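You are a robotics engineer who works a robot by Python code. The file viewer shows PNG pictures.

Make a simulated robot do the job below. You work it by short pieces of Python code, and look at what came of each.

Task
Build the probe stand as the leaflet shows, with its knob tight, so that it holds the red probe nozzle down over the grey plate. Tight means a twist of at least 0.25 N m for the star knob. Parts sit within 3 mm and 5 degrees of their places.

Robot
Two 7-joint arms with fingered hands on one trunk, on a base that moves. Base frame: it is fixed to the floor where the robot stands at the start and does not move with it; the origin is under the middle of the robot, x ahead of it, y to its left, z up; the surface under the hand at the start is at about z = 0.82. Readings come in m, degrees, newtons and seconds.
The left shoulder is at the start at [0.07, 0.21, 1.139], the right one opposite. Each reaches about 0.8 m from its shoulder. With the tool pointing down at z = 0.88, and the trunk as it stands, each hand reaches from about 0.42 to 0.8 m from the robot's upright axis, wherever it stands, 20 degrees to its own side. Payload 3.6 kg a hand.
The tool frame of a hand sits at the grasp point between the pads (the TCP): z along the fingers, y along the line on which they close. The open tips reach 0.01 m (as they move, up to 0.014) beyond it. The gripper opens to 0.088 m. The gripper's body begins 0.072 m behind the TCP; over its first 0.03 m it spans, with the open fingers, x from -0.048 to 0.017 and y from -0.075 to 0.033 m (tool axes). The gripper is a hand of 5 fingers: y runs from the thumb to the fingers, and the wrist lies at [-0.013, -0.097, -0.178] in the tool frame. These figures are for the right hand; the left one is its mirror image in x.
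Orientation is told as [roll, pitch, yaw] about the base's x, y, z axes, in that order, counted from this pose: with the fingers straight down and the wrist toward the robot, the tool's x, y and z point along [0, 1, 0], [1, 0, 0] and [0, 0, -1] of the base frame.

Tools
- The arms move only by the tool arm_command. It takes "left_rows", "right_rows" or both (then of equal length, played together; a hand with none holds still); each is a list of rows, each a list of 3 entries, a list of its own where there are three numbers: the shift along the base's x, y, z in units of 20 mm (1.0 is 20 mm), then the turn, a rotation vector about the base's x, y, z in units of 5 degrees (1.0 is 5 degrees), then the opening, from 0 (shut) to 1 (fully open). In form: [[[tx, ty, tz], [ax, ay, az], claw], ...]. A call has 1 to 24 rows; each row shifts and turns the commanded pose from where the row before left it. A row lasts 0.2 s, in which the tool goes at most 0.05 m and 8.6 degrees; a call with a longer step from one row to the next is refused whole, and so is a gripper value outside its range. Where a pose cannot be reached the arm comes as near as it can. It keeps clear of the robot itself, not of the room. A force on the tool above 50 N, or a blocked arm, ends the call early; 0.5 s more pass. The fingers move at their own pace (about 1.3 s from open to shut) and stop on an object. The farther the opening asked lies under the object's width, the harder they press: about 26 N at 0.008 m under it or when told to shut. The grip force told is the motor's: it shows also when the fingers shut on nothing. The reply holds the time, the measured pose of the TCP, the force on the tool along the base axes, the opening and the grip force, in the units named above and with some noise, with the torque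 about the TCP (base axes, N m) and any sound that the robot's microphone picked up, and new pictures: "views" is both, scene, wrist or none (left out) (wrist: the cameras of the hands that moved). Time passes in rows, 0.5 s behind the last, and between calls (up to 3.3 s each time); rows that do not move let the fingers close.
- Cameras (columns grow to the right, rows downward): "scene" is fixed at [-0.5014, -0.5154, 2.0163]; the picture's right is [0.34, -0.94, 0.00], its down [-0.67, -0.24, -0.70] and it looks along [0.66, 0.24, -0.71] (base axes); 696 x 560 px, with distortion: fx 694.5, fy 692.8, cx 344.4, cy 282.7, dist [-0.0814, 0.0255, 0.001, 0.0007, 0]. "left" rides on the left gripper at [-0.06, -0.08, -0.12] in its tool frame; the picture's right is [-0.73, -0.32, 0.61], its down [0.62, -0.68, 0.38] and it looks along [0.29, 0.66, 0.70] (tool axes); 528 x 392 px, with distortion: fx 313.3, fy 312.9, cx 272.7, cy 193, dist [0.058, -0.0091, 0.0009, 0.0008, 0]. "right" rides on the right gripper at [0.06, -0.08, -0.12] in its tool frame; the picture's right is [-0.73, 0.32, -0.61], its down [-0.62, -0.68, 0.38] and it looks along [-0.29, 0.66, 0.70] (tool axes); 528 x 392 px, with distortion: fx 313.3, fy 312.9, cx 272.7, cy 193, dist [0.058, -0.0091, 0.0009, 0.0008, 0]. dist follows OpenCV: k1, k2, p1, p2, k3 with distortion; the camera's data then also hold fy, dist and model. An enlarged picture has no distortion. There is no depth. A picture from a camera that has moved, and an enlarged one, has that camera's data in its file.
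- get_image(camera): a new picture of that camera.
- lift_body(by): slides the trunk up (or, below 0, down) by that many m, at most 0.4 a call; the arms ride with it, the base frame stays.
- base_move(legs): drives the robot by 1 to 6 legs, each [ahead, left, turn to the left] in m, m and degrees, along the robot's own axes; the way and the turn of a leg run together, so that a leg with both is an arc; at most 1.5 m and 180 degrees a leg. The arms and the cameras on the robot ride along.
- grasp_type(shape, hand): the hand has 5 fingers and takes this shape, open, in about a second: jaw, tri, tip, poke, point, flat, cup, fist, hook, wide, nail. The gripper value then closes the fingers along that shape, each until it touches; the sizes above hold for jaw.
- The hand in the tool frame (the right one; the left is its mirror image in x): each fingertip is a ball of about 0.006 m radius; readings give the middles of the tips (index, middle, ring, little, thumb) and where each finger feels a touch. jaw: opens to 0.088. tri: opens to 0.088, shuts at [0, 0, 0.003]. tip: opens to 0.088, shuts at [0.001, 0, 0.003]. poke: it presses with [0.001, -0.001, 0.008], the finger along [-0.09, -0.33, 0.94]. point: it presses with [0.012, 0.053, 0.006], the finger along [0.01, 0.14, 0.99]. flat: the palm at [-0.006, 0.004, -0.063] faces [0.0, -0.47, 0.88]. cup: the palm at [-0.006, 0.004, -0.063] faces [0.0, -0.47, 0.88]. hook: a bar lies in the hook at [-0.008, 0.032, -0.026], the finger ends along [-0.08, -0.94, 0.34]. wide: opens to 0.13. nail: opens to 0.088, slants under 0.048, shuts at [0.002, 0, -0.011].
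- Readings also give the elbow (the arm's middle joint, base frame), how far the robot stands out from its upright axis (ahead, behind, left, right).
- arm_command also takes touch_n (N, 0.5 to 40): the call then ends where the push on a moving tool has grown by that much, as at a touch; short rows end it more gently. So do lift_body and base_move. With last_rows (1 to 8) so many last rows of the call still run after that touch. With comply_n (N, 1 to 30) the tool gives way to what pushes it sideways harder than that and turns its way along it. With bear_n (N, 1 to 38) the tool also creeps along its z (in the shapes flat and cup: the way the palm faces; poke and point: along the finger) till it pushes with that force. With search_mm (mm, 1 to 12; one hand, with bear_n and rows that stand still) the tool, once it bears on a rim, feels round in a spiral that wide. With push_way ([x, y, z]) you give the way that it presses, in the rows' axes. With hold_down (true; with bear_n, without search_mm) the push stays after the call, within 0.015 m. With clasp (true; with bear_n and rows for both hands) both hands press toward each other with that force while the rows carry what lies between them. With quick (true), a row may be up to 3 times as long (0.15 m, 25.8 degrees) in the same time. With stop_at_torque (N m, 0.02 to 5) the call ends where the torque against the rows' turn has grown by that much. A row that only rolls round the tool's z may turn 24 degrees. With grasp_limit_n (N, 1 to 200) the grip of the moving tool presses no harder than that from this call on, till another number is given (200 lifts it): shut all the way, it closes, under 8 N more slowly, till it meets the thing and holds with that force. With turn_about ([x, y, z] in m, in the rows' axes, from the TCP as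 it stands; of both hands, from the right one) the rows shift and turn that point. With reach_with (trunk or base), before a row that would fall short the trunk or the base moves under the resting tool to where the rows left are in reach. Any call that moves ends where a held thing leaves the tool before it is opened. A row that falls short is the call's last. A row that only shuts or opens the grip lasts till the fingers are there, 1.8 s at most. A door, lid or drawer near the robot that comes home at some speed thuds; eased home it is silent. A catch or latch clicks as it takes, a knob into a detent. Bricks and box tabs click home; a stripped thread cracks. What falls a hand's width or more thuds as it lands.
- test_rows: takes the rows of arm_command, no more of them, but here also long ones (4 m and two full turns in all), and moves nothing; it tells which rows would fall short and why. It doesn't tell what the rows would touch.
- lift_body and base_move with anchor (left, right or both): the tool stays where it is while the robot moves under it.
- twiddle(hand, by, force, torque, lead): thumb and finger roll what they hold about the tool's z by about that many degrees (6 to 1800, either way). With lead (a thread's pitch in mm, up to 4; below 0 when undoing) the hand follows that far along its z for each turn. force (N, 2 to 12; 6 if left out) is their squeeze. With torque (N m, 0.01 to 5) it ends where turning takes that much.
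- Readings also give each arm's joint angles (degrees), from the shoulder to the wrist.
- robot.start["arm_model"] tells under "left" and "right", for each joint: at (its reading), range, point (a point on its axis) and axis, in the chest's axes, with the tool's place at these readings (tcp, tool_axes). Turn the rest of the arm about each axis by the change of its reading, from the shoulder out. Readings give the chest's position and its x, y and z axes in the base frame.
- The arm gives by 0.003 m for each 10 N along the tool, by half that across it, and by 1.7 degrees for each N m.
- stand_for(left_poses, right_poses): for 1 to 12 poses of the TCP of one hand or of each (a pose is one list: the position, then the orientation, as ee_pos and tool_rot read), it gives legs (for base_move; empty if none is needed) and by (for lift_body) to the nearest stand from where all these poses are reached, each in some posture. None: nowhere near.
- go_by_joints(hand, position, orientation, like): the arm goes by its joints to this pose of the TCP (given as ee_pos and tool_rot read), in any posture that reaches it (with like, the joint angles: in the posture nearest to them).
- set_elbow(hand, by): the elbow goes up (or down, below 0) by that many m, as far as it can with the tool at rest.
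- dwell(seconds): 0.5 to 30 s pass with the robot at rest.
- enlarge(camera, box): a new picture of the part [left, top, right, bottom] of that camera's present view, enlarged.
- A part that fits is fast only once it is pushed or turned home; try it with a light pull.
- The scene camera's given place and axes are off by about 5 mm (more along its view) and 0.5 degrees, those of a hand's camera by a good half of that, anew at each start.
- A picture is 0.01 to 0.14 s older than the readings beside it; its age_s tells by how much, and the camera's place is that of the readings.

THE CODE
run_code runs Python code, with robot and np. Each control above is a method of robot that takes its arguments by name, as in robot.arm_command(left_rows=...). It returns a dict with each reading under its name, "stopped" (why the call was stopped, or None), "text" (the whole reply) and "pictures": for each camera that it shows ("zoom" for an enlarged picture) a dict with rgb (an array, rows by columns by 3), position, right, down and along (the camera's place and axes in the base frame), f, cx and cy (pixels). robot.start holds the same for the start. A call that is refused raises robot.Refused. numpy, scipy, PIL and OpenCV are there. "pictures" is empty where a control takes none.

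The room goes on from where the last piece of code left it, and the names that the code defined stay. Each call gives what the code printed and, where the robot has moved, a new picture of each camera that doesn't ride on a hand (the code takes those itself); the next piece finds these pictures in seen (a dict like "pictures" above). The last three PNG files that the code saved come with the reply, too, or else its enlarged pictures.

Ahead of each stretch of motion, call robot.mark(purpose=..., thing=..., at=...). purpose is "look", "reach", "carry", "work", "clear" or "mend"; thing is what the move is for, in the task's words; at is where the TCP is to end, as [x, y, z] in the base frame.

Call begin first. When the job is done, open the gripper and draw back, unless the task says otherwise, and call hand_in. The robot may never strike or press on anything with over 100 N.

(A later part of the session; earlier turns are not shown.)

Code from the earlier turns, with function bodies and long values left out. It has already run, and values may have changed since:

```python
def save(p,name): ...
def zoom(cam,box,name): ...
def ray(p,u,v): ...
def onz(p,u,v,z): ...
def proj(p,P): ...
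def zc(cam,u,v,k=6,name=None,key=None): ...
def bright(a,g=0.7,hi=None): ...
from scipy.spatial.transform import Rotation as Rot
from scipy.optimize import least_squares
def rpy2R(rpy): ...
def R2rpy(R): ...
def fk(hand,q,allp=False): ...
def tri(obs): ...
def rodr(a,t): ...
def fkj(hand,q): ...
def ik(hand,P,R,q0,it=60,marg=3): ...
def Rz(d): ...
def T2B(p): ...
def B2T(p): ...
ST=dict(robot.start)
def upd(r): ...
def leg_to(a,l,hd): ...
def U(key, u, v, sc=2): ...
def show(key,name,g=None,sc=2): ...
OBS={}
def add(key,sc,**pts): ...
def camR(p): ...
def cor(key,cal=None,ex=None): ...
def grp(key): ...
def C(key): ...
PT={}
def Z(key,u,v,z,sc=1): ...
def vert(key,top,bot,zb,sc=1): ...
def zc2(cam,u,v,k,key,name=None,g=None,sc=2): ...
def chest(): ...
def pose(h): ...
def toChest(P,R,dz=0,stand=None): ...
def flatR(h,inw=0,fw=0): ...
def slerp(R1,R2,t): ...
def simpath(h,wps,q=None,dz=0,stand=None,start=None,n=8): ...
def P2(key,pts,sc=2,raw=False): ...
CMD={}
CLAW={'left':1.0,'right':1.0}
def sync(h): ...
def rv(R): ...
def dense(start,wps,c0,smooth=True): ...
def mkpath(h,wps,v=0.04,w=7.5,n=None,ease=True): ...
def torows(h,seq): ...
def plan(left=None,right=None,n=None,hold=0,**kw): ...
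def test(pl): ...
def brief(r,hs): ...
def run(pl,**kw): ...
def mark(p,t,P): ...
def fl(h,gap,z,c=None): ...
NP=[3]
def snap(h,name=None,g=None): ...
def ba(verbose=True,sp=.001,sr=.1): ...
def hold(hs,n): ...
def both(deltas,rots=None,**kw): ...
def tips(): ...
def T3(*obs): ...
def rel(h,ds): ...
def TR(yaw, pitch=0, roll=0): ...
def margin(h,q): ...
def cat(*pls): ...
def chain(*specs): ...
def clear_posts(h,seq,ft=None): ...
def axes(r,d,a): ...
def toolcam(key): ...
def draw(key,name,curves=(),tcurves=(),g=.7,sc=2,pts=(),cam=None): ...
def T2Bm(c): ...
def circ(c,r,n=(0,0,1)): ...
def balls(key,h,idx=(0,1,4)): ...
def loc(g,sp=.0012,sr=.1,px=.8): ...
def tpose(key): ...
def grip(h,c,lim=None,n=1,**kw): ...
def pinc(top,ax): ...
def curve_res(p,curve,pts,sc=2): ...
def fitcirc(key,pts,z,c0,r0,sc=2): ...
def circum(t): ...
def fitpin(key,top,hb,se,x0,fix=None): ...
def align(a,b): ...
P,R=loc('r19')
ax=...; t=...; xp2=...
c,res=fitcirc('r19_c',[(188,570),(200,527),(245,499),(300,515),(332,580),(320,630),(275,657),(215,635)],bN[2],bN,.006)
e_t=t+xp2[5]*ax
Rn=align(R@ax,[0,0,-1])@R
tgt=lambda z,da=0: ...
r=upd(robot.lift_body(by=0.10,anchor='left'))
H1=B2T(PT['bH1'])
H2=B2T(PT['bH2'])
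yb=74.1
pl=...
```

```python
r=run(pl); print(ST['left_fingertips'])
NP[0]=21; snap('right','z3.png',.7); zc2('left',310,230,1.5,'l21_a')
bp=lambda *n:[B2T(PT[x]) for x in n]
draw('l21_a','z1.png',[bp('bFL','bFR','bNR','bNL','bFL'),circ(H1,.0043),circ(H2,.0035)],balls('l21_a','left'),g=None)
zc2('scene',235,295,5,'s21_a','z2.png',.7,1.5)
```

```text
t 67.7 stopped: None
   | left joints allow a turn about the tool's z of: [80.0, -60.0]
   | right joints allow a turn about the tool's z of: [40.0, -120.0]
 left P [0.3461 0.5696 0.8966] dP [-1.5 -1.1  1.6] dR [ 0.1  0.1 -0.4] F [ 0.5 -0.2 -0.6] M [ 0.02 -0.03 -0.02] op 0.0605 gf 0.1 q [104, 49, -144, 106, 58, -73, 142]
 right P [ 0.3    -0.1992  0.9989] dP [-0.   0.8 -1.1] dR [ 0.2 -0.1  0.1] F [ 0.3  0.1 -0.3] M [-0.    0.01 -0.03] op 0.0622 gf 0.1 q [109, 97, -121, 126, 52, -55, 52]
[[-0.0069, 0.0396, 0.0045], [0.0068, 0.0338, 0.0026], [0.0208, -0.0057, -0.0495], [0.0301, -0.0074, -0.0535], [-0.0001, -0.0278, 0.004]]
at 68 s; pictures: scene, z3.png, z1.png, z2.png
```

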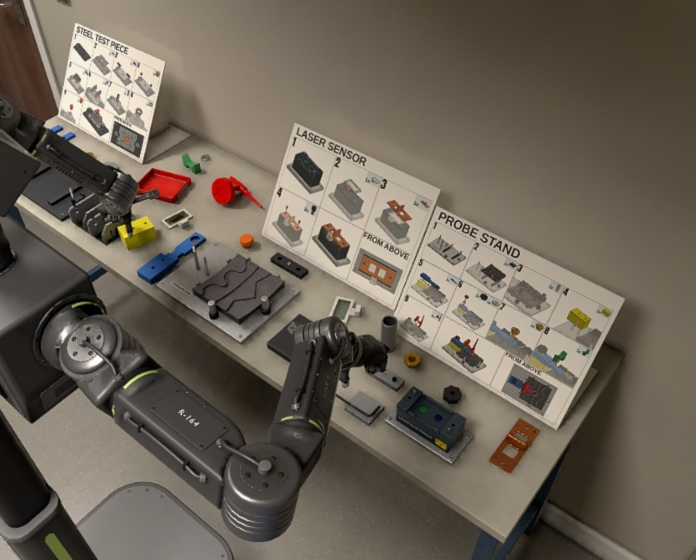

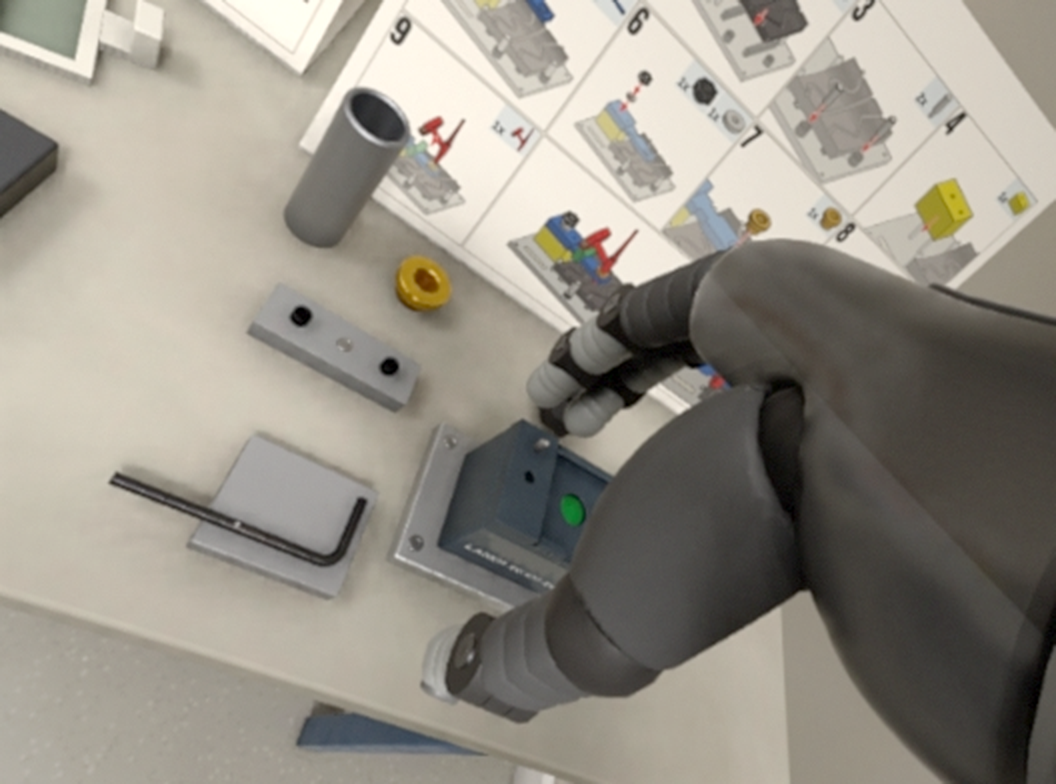

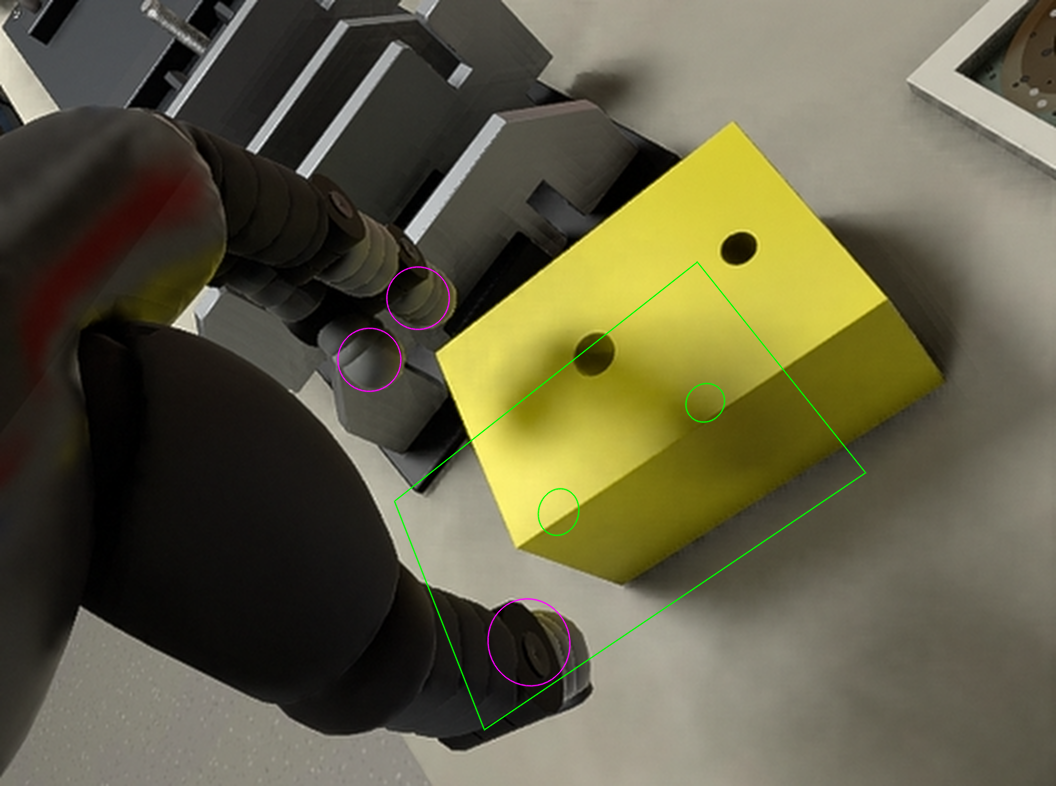

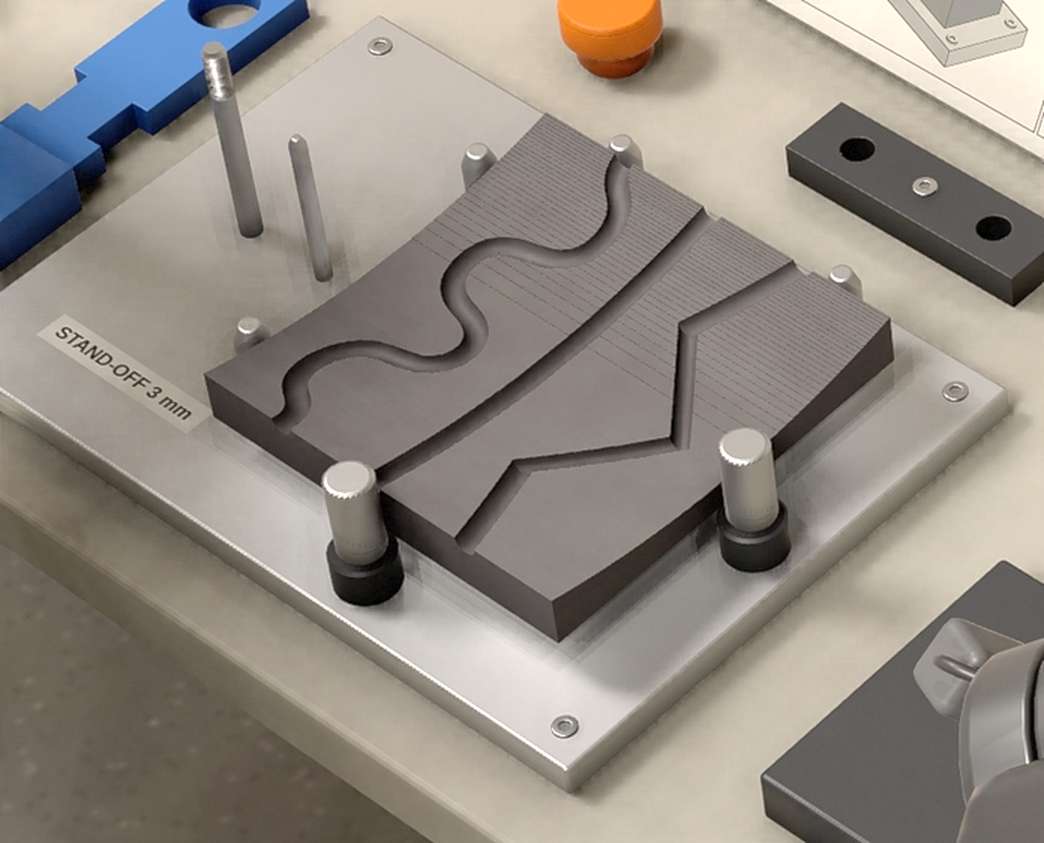

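```python
print(r['text'])
for n in ('bFL','bFR','bNL','bNR','bH1','bH2','bFRb','bNRb'): OBS.pop(n)
zc2('scene',150,250,6,'s21_b','z1.png',None,1.5)
Bq={n:Z('l21_a',*uv,.866,2) for n,uv in dict(FL=(733,121),FR=(887,300),NL=(436,353),NR=(517,547),H1=(594,354),H2=(738,248)).items()}
for n in Bq: print(n,Bq[n])
print(Z('l21_a',945,381,.823,2),Z('l21_a',624,585,.823,2))
d=Bq['H2']-Bq['H1']; print(np.degrees(np.arctan2(d[1],d[0])),np.linalg.norm(d))
print('rack',Z('l21_a',505,117,.873,2),Z('l21_a',418,240,.873,2))
snap('left','z2.png')
```

```text
clock: 67.7
left_ee_pos: [0.5127, 0.4259, 0.8966]
left_tool_rot: [0.1, -0.1, 54.7]
left_force: [0.4, -0.3, -0.6]
left_torque: [0.01, -0.03, -0.02]
left_opening: 0.0605
left_grasp_force: 0.1
left_shape: tri
left_fingertips: [[-0.0069, 0.0396, 0.0045], [0.0068, 0.0338, 0.0026], [0.0208, -0.0057, -0.0495], [0.0301, -0.0074, -0.0535], [-0.0001, -0.0278, 0.004]]
left_joint angles: [104.5, 48.9, -143.5, 105.6, 58.0, -73.4, 142.3]
left_elbow: [0.3526, 0.5476, 1.2742]
right_ee_pos: [0.2188, -0.286, 0.9989]
right_tool_rot: [0.2, -0.1, -28.9]
right_force: [0.3, 0.0, -0.3]
right_torque: [0.0, 0.01, -0.03]
right_opening: 0.0622
right_grasp_force: 0.1
right_shape: tri
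right_fingertips: [[0.0064, 0.037, 0.0035], [-0.0071, 0.037, 0.0032], [-0.0212, -0.006, -0.0461], [-0.0307, -0.0069, -0.052], [-0.0001, -0.0377, 0.0034]]
right_joint angles: [109.1, 96.6, -121.3, 126.0, 52.2, -54.9, 52.0]
right_elbow: [-0.1609, -0.2772, 1.2242]
left joints allow a turn about the tool's z of: [80.0, -60.0]
right joints allow a turn about the tool's z of: [40.0, -120.0]
trunk travel left (down, up): [-0.777, 0.163]
robot x, y, heading: [-0.0571, 0.2331, -18.9]
stands out: [0.525, 0.267, 0.509, 0.585]
chest position: [-0.0543, 0.2309, 1.2438]
chest axes: [[0.946, -0.3241, -0.002], [0.3241, 0.946, 0.0004], [0.0018, -0.001, 1.0]]
FL [0.4264 0.5944 0.866 ]
FR [0.4113 0.548  0.866 ]
NL [0.3523 0.6184 0.866 ]
NR [0.3374 0.5721 0.866 ]
H1 [0.3743 0.5857 0.866 ]
H2 [0.406  0.5756 0.866 ]
[0.4115 0.5485 0.823 ] [0.3376 0.5719 0.823 ]
-17.631856534644545 0.03323709004426196
rack [0.4029 0.6398 0.873 ] [0.369  0.6378 0.873 ]
at 68 s; pictures: z1.png, z2.png
```

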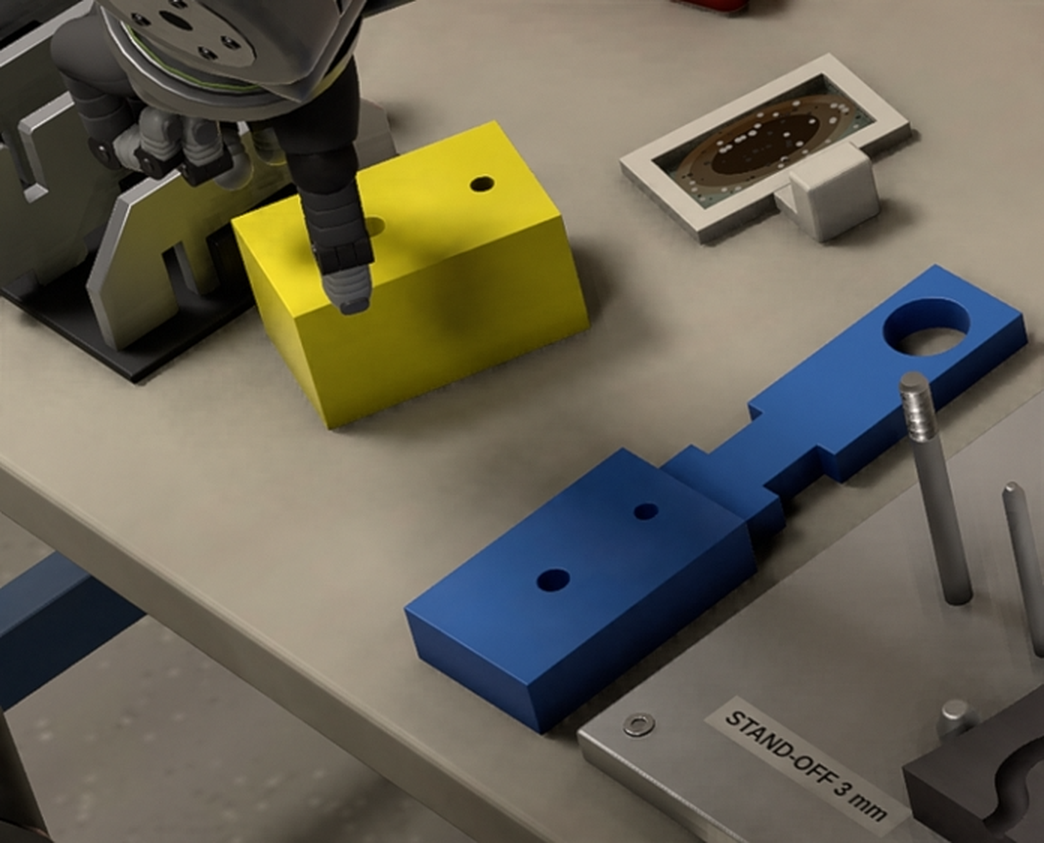

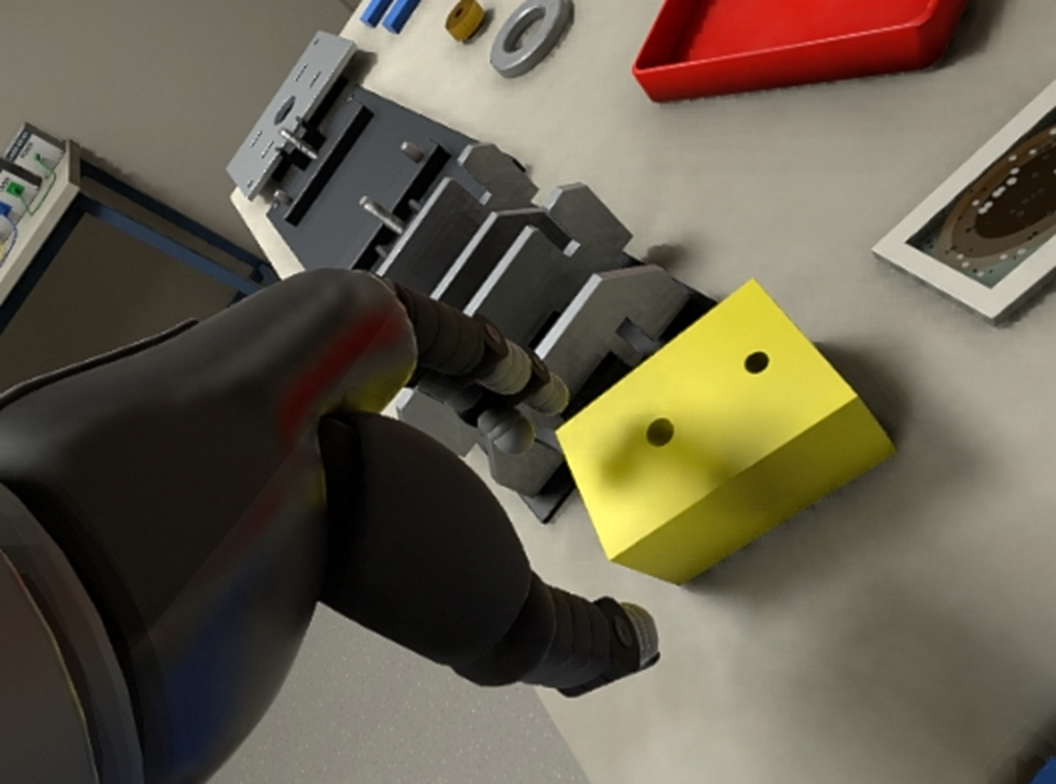

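```python
for n,uv in dict(FL=(495,121),FR=(560,212),NL=(232,218),NR=(295,318),H2=(482,184)).items(): print(n,Z('s21_b',*uv,.866,1.5))
add('l21_full',2,rk2=(657,267))
OBS['rk2'].pop('l21_full')
zc2('left',300,260,2.2,'l21_b')
o=toolcam('l21_b')['position']
draw('l21_b','z1.png',[],balls('l21_b','left')+[circ([0,-.041,.003],.006,np.array([0,-.041,.003])-o)],g=.7)
draw('s21_b','z2.png',[circ(pose('left')[0]+pose('left')[1]@np.array(t),.006,B2T(C('s21_b')['along'])) for t in ST['left_fingertips']],g=.7,sc=1.5)
```

```text
FL [0.4263 0.5935 0.866 ]
FR [0.4119 0.5479 0.866 ]
NL [0.3518 0.6187 0.866 ]
NR [0.3359 0.5708 0.866 ]
H2 [0.4059 0.5747 0.866 ]
at 68 s; pictures: z1.png, z2.png
```

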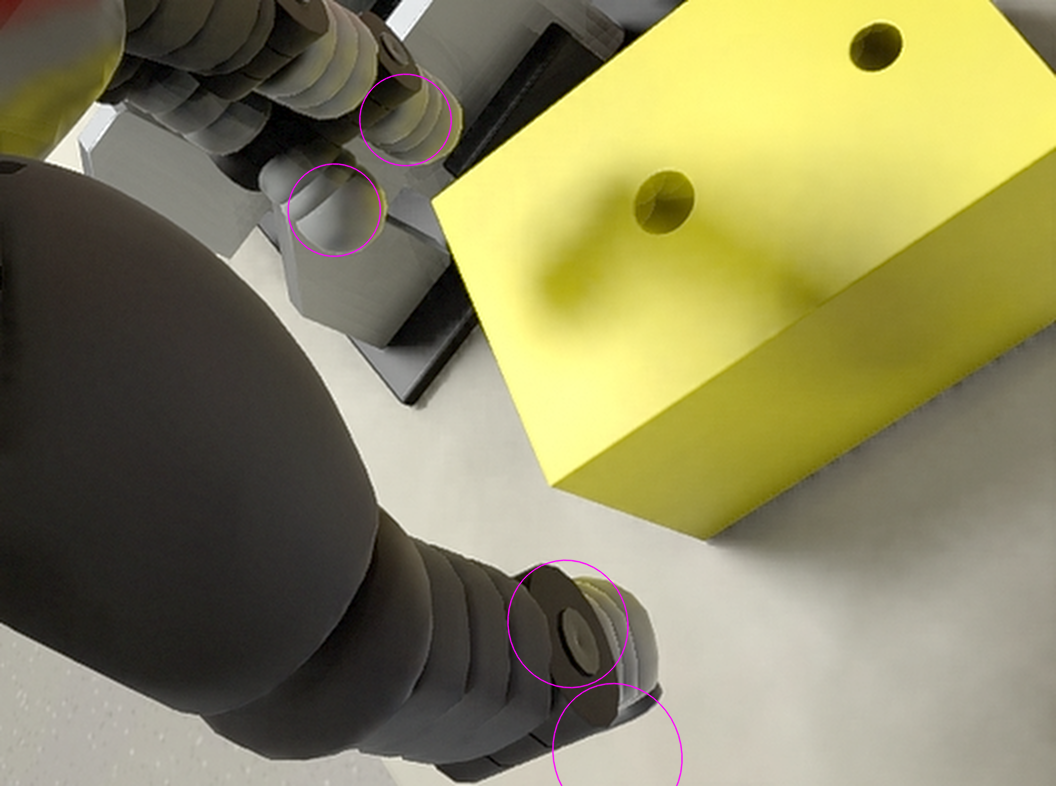

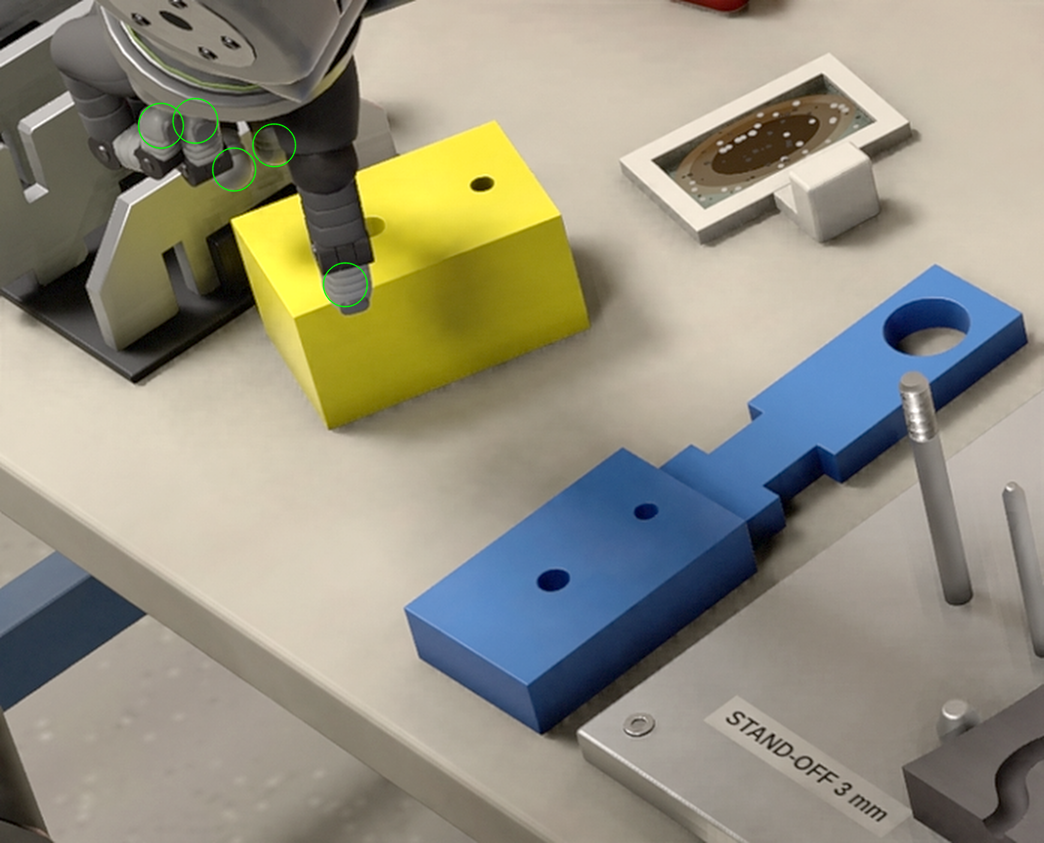

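```python
sync('left')
hb=-17.9; ub=Rz(hb)[:,0]; H1=np.array([.3742,.5853,.866]); yb=hb+90
G=H1+ub*.006
CLAW['left']=.70
mark('reach','yellow block',[G[0],G[1],.861])
r=run(plan(left=[([G[0],G[1]-.001,.884],TR(yb),.70)],n=4,hold=1)); print(ST['left_fingertips']); tips()
zc2('left',300,230,1.8,'l22_a','z1.png'); zc2('scene',150,235,8,'s22_b','z2.png',.8,1.5)
```

```text
t 69.8 stopped: None
   | left joints allow a turn about the tool's z of: [80.0, -60.0]
 left P [0.3803 0.5816 0.8839] dP [ 0.4 -0.9 -0.1] dR [-0.  -0.1  0.4] F [ 0.5 -0.7 -0.4] M [-0.02 -0.02  0.02] op 0.0617 gf 0.1 q [98, 49, -136, 97, 57, -72, 135]
[[-0.0069, 0.0375, 0.0037], [0.007, 0.0368, 0.0036], [0.0215, -0.0054, -0.0475], [0.0303, -0.0069, -0.0518], [0.0007, -0.0381, 0.0016]]
left tips [[0.3981, 0.6153, 0.8802], [0.3847, 0.6188, 0.8803], [0.3581, 0.5829, 0.9314], [0.3492, 0.5841, 0.9356], [0.3681, 0.5455, 0.8823]]
right tips [[0.3377, -0.1992, 0.9957], [0.3354, -0.2125, 0.9959], [0.2905, -0.2191, 1.0451], [0.288, -0.2283, 1.051], [0.263, -0.1927, 0.9956]]
at 70 s; pictures: scene, z1.png, z2.png
```

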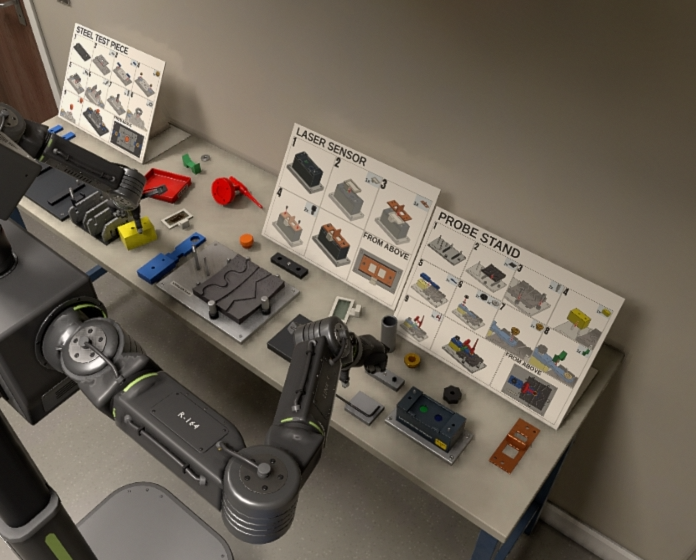

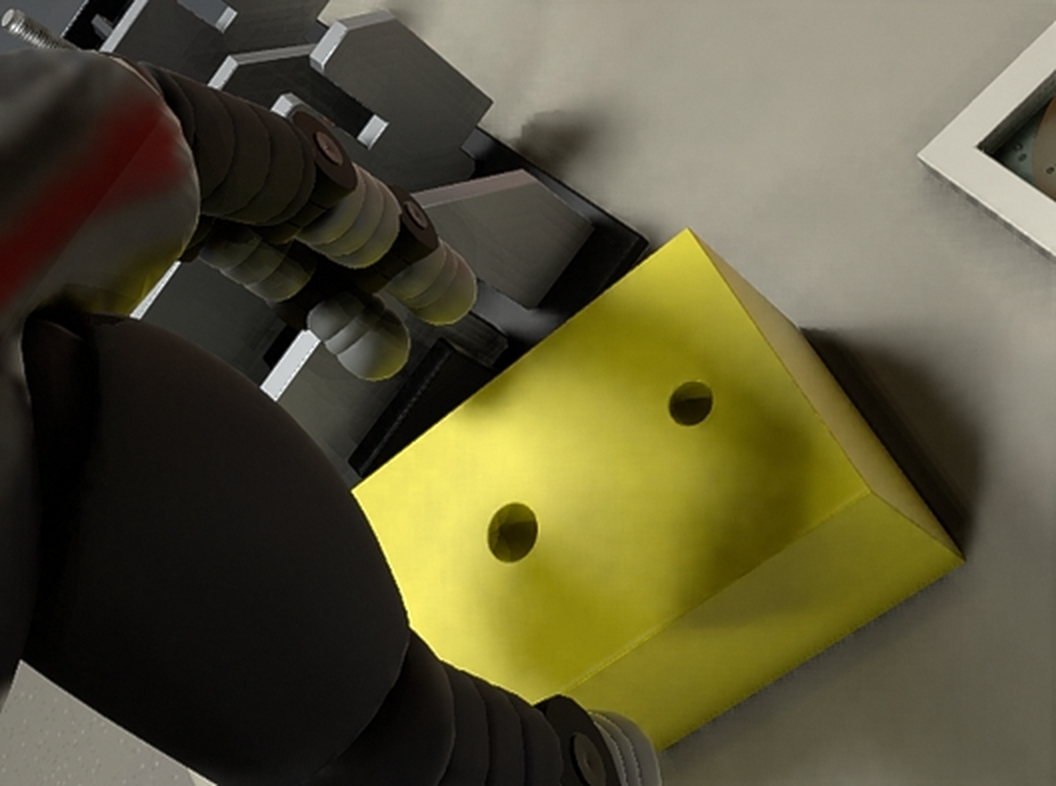

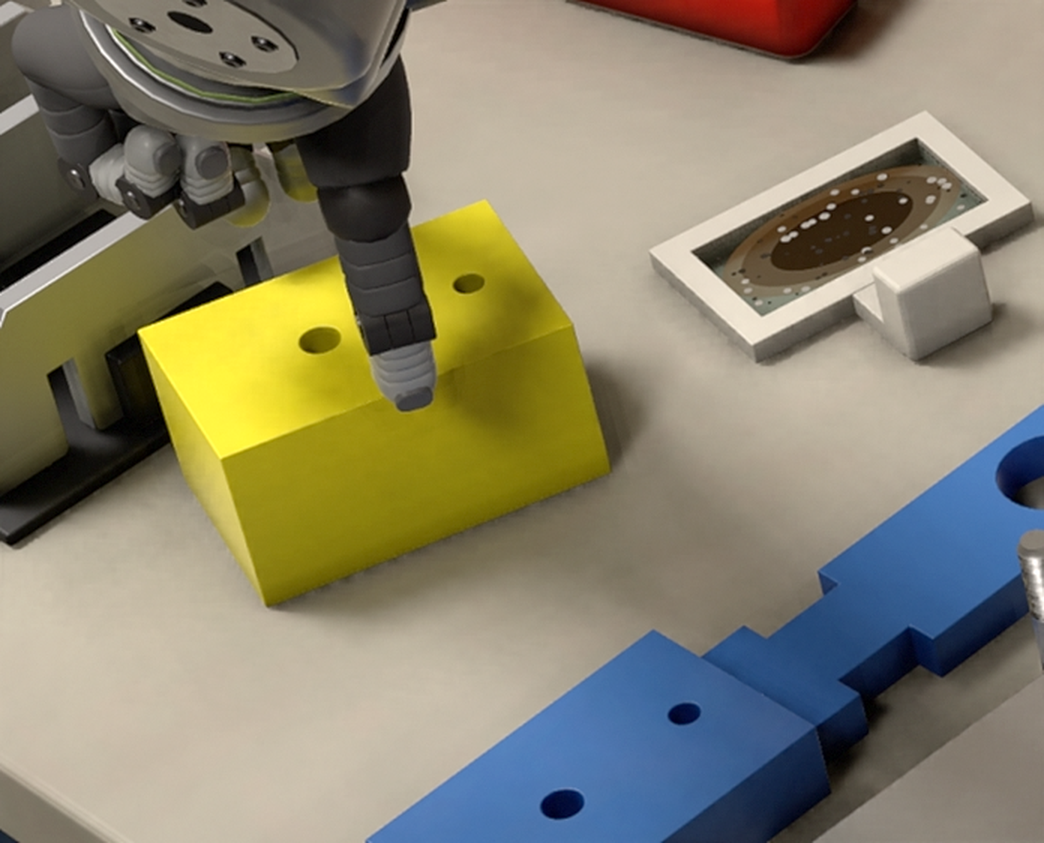

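```python
print(Z('l22_a',513,532,.866,2),Z('l22_a',690,403,.866,2))
r=run(plan(left=[([G[0]-.0005,G[1]-.0015,.860],TR(yb),.70)],n=5,ease=False),touch_n=4)
if not r['stopped']:
    r=grip('left',0,lim=14,n=2)
zc2('left',290,230,1.6,'l23_a','z1.png'); zc2('scene',150,235,8,'s23_b','z2.png',.8,1.5)
```

```text
[0.376  0.5858 0.866 ] [0.4077 0.5756 0.866 ]
t 71.3 stopped: None
   | left joints allow a turn about the tool's z of: [80.0, -70.0]
 left P [0.3812 0.5805 0.8601] dP [ 1.8 -1.4  0.1] dR [-0.  -0.1  0.4] F [-0.8  0.9  0.5] M [-0.03  0.03  0.01] op 0.0617 gf 0.1 q [94, 48, -136, 94, 56, -70, 136]
t 73.1 stopped: None
   | left_mean force: [0.06, 0.04, 0.08]
   | left_touch: [[-0.007, 0.0268, 0.0028], [0.0069, 0.0268, 0.0021], -, -, [-0.0002, -0.0227, 0.0019]]
   | right_mean force: [-0.14, 0.16, -0.04]
   | left joints allow a turn about the tool's z of: [80.0, -70.0]
 left P [0.3807 0.5805 0.8597] dP [ 1.3 -1.5 -0.3] dR [-0.  -0.1  0.4] F [-0.2  0.7 -0.4] M [-0.03 -0.    0.  ] op 0.043 gf 14.0 q [94, 48, -136, 94, 56, -70, 136]
[[-0.0064, 0.0303, 0.003], [0.0068, 0.0313, 0.0028], [0.0208, -0.0075, -0.0522], [0.0296, -0.0079, -0.0581], [-0.0001, -0.0266, 0.0018]]
at 73 s; pictures: scene, z1.png, z2.png
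```

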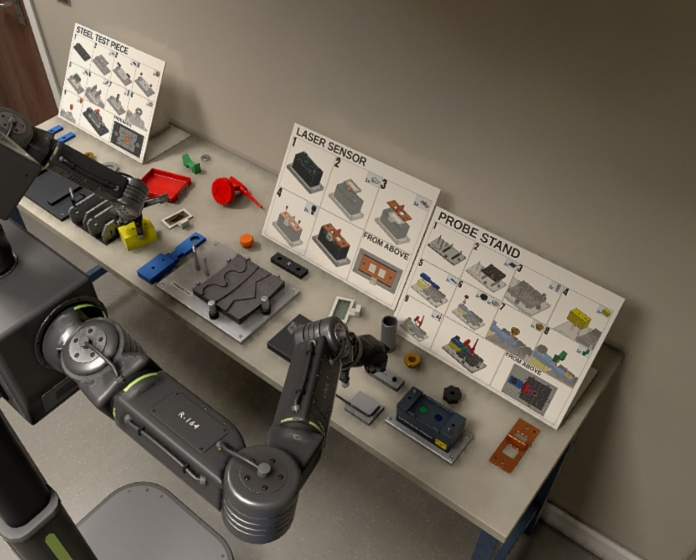

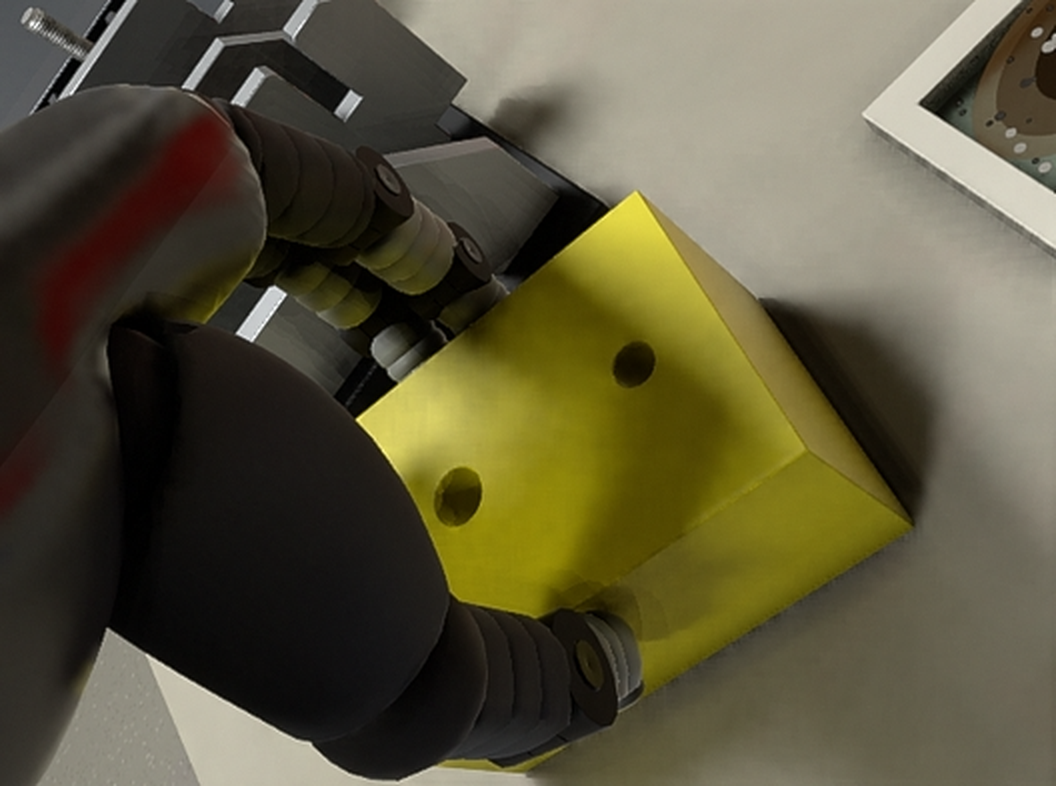

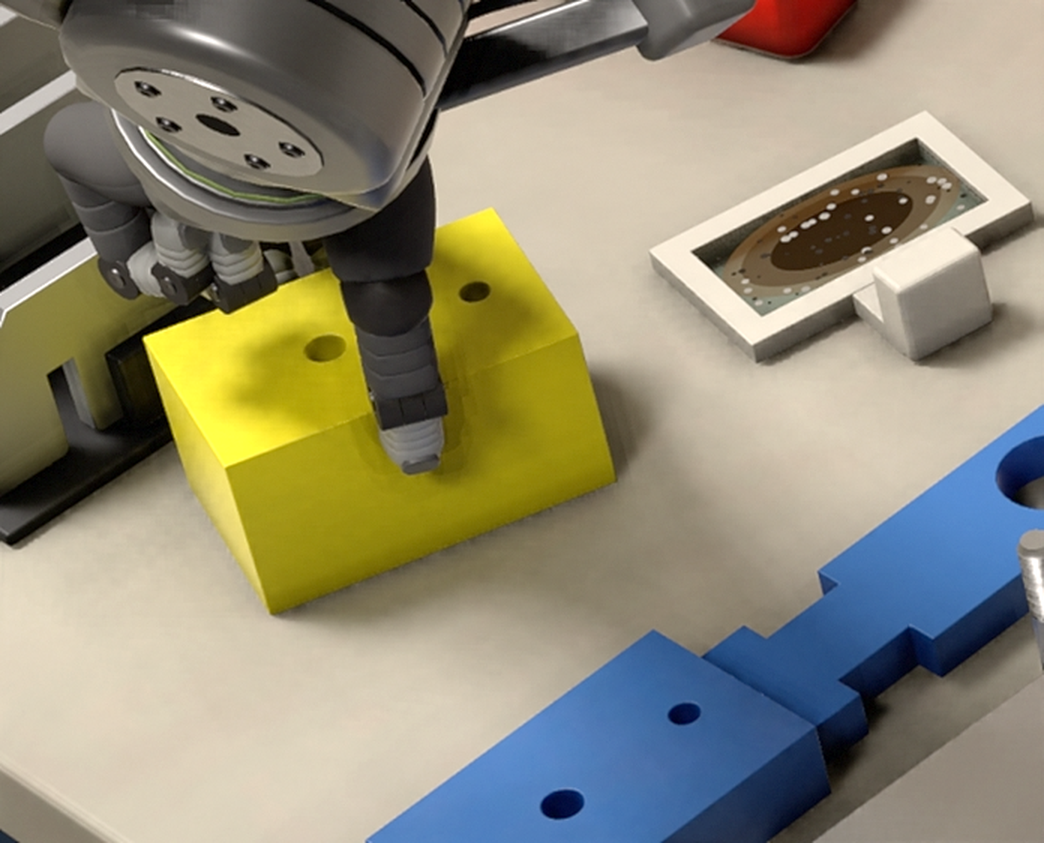

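```python
# block model: origin at the big hole on the top face, x toward the small hole, z up
BL=dict(H1=[0,0,0],H2=[.0338,0,0],FL=[.0478,.0245,0],FR=[.0478,-.0245,0],NL=[-.0314,.0245,0],NR=[-.0314,-.0245,0],FRb=[.0478,-.0245,-.043],NRb=[-.0314,-.0245,-.043],FLb=[.0478,.0245,-.043],NLb=[-.0314,.0245,-.043])
def fitobj(model,obs,P0,R0_,verbose=True,w=None):
    # obs: (camera in bench axes or tool axes, name, u, v, sc)
    def f(x):
        R=Rot.from_rotvec(x[3:]).as_matrix()@R0_; P=P0+x[:3]
        return np.concatenate([(proj(cam,fr(P+R@np.array(model[n])))[0]-((np.array([u,v])+.5)/sc-.5)) for cam,fr,n,u,v,sc in obs]+[x[:3]/.02,x[3:]/.2])
    s=least_squares(f,np.zeros(6),x_scale=1e-3)
    if verbose: print('res',np.linalg.norm(s.fun[:-6].reshape(-1,2),axis=1).round(1))
    return P0+s.x[:3],Rot.from_rotvec(s.x[3:]).as_matrix()@R0_
def ob(key,sc,tool=False,**pts): 
    return [((toolcam(key),lambda p:p) if tool else (C(key),T2B))+(n,u,v,sc) for n,(u,v) in pts.items()]
Pt,Rt=CMD['left']
Pb,Rb=fitobj(BL,ob('l23_a',2,True,H1=(458,496),H2=(633,364),FL=(638,191),FR=(806,449),FRb=(914,524)),Rt.T@(H1-Pt),Rt.T@Rz(hb))
print(Pb,rv(Rt@Rb))
Ps,Rs=fitobj(BL,ob('s23_b',1.5,H1=(325,348),H2=(474,292),FL=(492,208),FR=(578,334),NL=(144,338),NR=(226,467),NRb=(273,614),FRb=(616,482)),H1,Rz(hb)); print(Ps,rv(Rs), 'tool',Ps-Rs@Rb.T@Pb)
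stud=B2T(PT['stud']); post=B2T(PT['post']); hs_=np.degrees(np.arctan2(*(post-stud)[1::-1])); print(hs_)
def toolfor(Pw,Rw,Pb,Rb):
    R=Rw@Rb.T; return np.array(Pw)-R@Pb,R
Pg,Rg=toolfor([stud[0],stud[1],.914+.043+.008],Rz(hs_),Pb,Rb)
p0=CMD['left'][0].copy()
pl=chain(dict(fn=lambda:{'left':rel('left',[[0,0,.004],[0,-.001,.010],[0,-.003,.018]])}),dict(left=[(p0+[.005,-.04,.075],slerp(Rt,Rg,.15)),(Pg+[0,.06,.008],slerp(Rt,Rg,.75)),(Pg,Rg)],v=.03,w=7))
mark('carry','yellow block',Pg-[0,0,.088]); r=run(pl); print(ST['left_fingertips'])
NP[0]=24; snap('left','z1.png'); zc2('scene',198,245,8,'s24_b','z2.png',.8,1.5)
```

```text
res [0.2 0.4 0.2 0.2 0.1]
[ 0.0051  0.0003 -0.005 ] [  0.0965  -0.2182 -18.8281]
res [0.8 0.7 0.3 0.7 0.3 0.2 1.3 1.2]
[0.3727 0.5822 0.8656] [  0.3437   0.1591 -18.1289] tool [0.3775 0.5804 0.8606]
-89.70987743434172
t 76.7 stopped: None
   | left_touch: [[-0.0066, 0.0268, 0.0029], [0.0073, 0.0275, 0.0036], -, -, [-0.0008, -0.0232, 0.0031]]
   | left joints allow a turn about the tool's z of: [40.0, -100.0]
 left P [0.3971 0.3659 0.9595] dP [ 1.3 -1.4 -0.5] dR [-0.2  0.3  0.4] F [ 0.9 -0.  -0.8] M [-0.01  0.01 -0.02] op 0.0433 gf 14.9 q [100, 45, -122, 114, 45, -58, 91]
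[[-0.0064, 0.0303, 0.003], [0.0068, 0.0313, 0.0028], [0.0212, -0.0036, -0.0553], [0.0304, -0.0053, -0.0592], [0.0, -0.0273, 0.0028]]
at 77 s; pictures: scene, z1.png, z2.png
```

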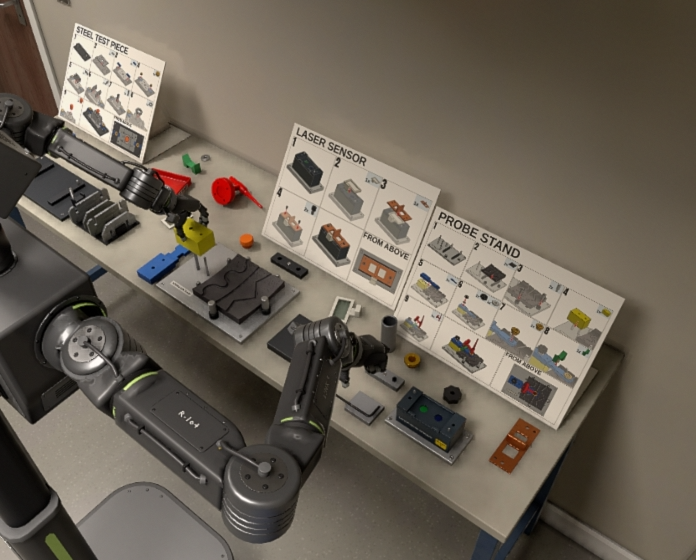

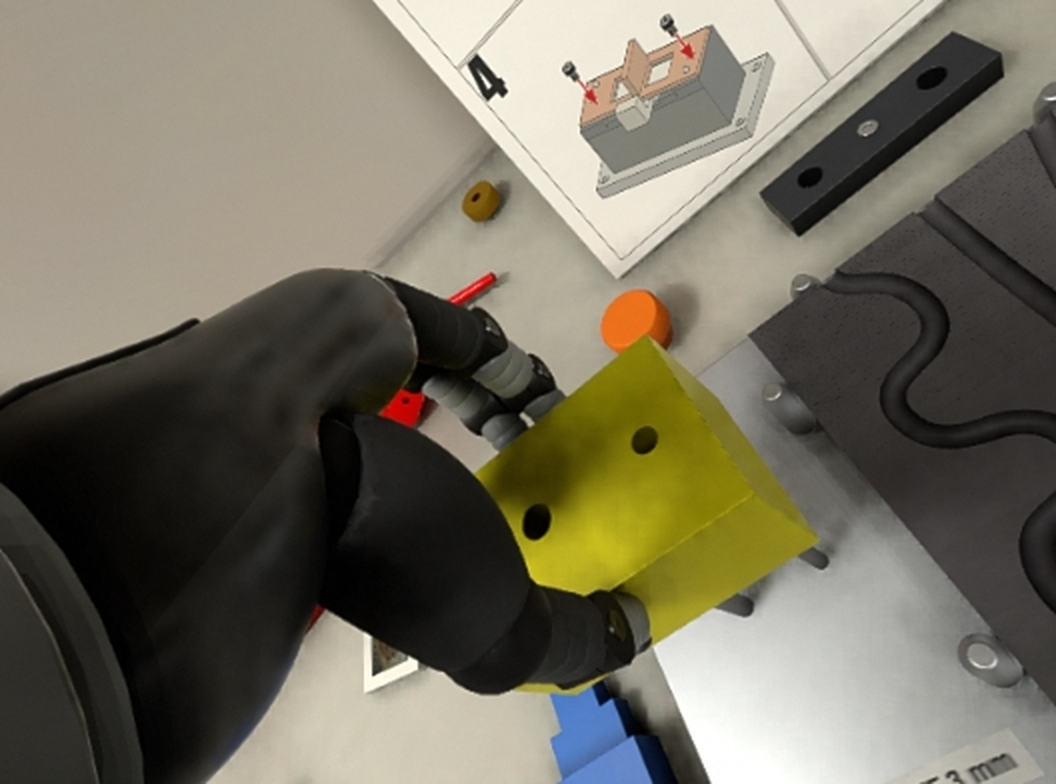

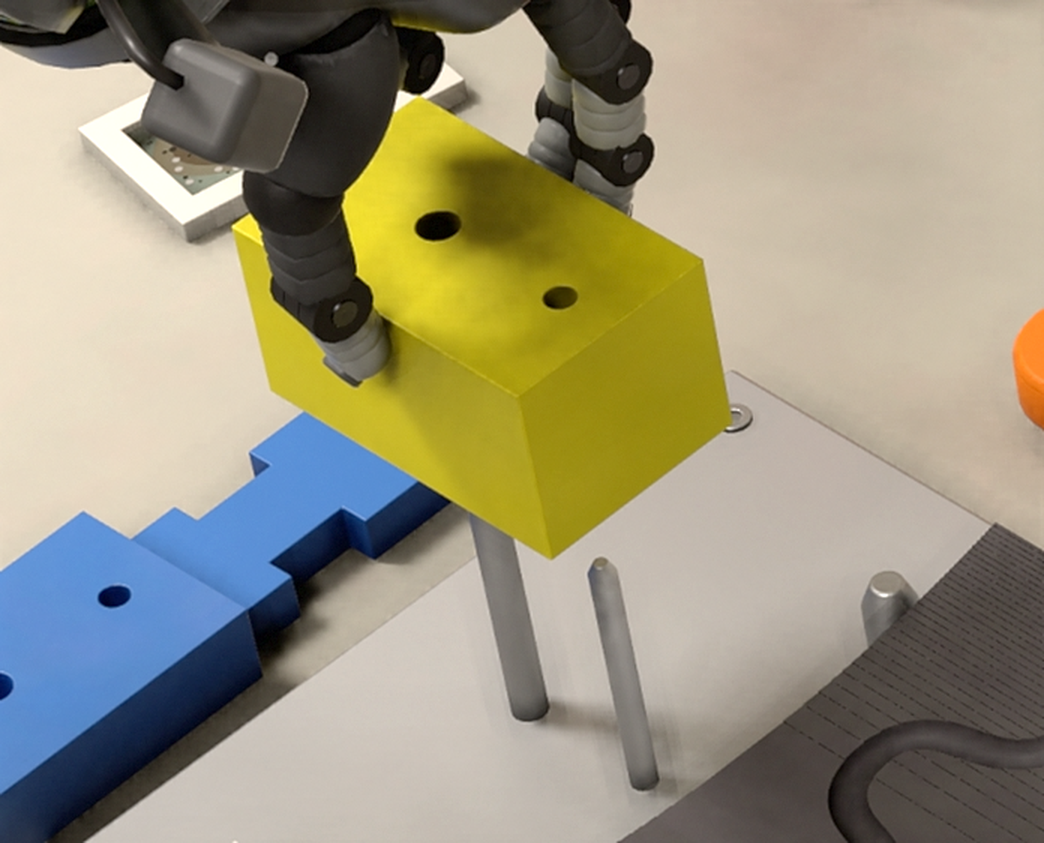

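```python
zc2('left',350,245,2.2,'l24_a','z1.png',.8); zc2('left',420,110,2.4,'l24_b','z2.png',.8); zc2('left',440,310,3,'l24_c','z3.png',.8)
```

```text
at 77 s; pictures: z1.png, z2.png, z3.png
```

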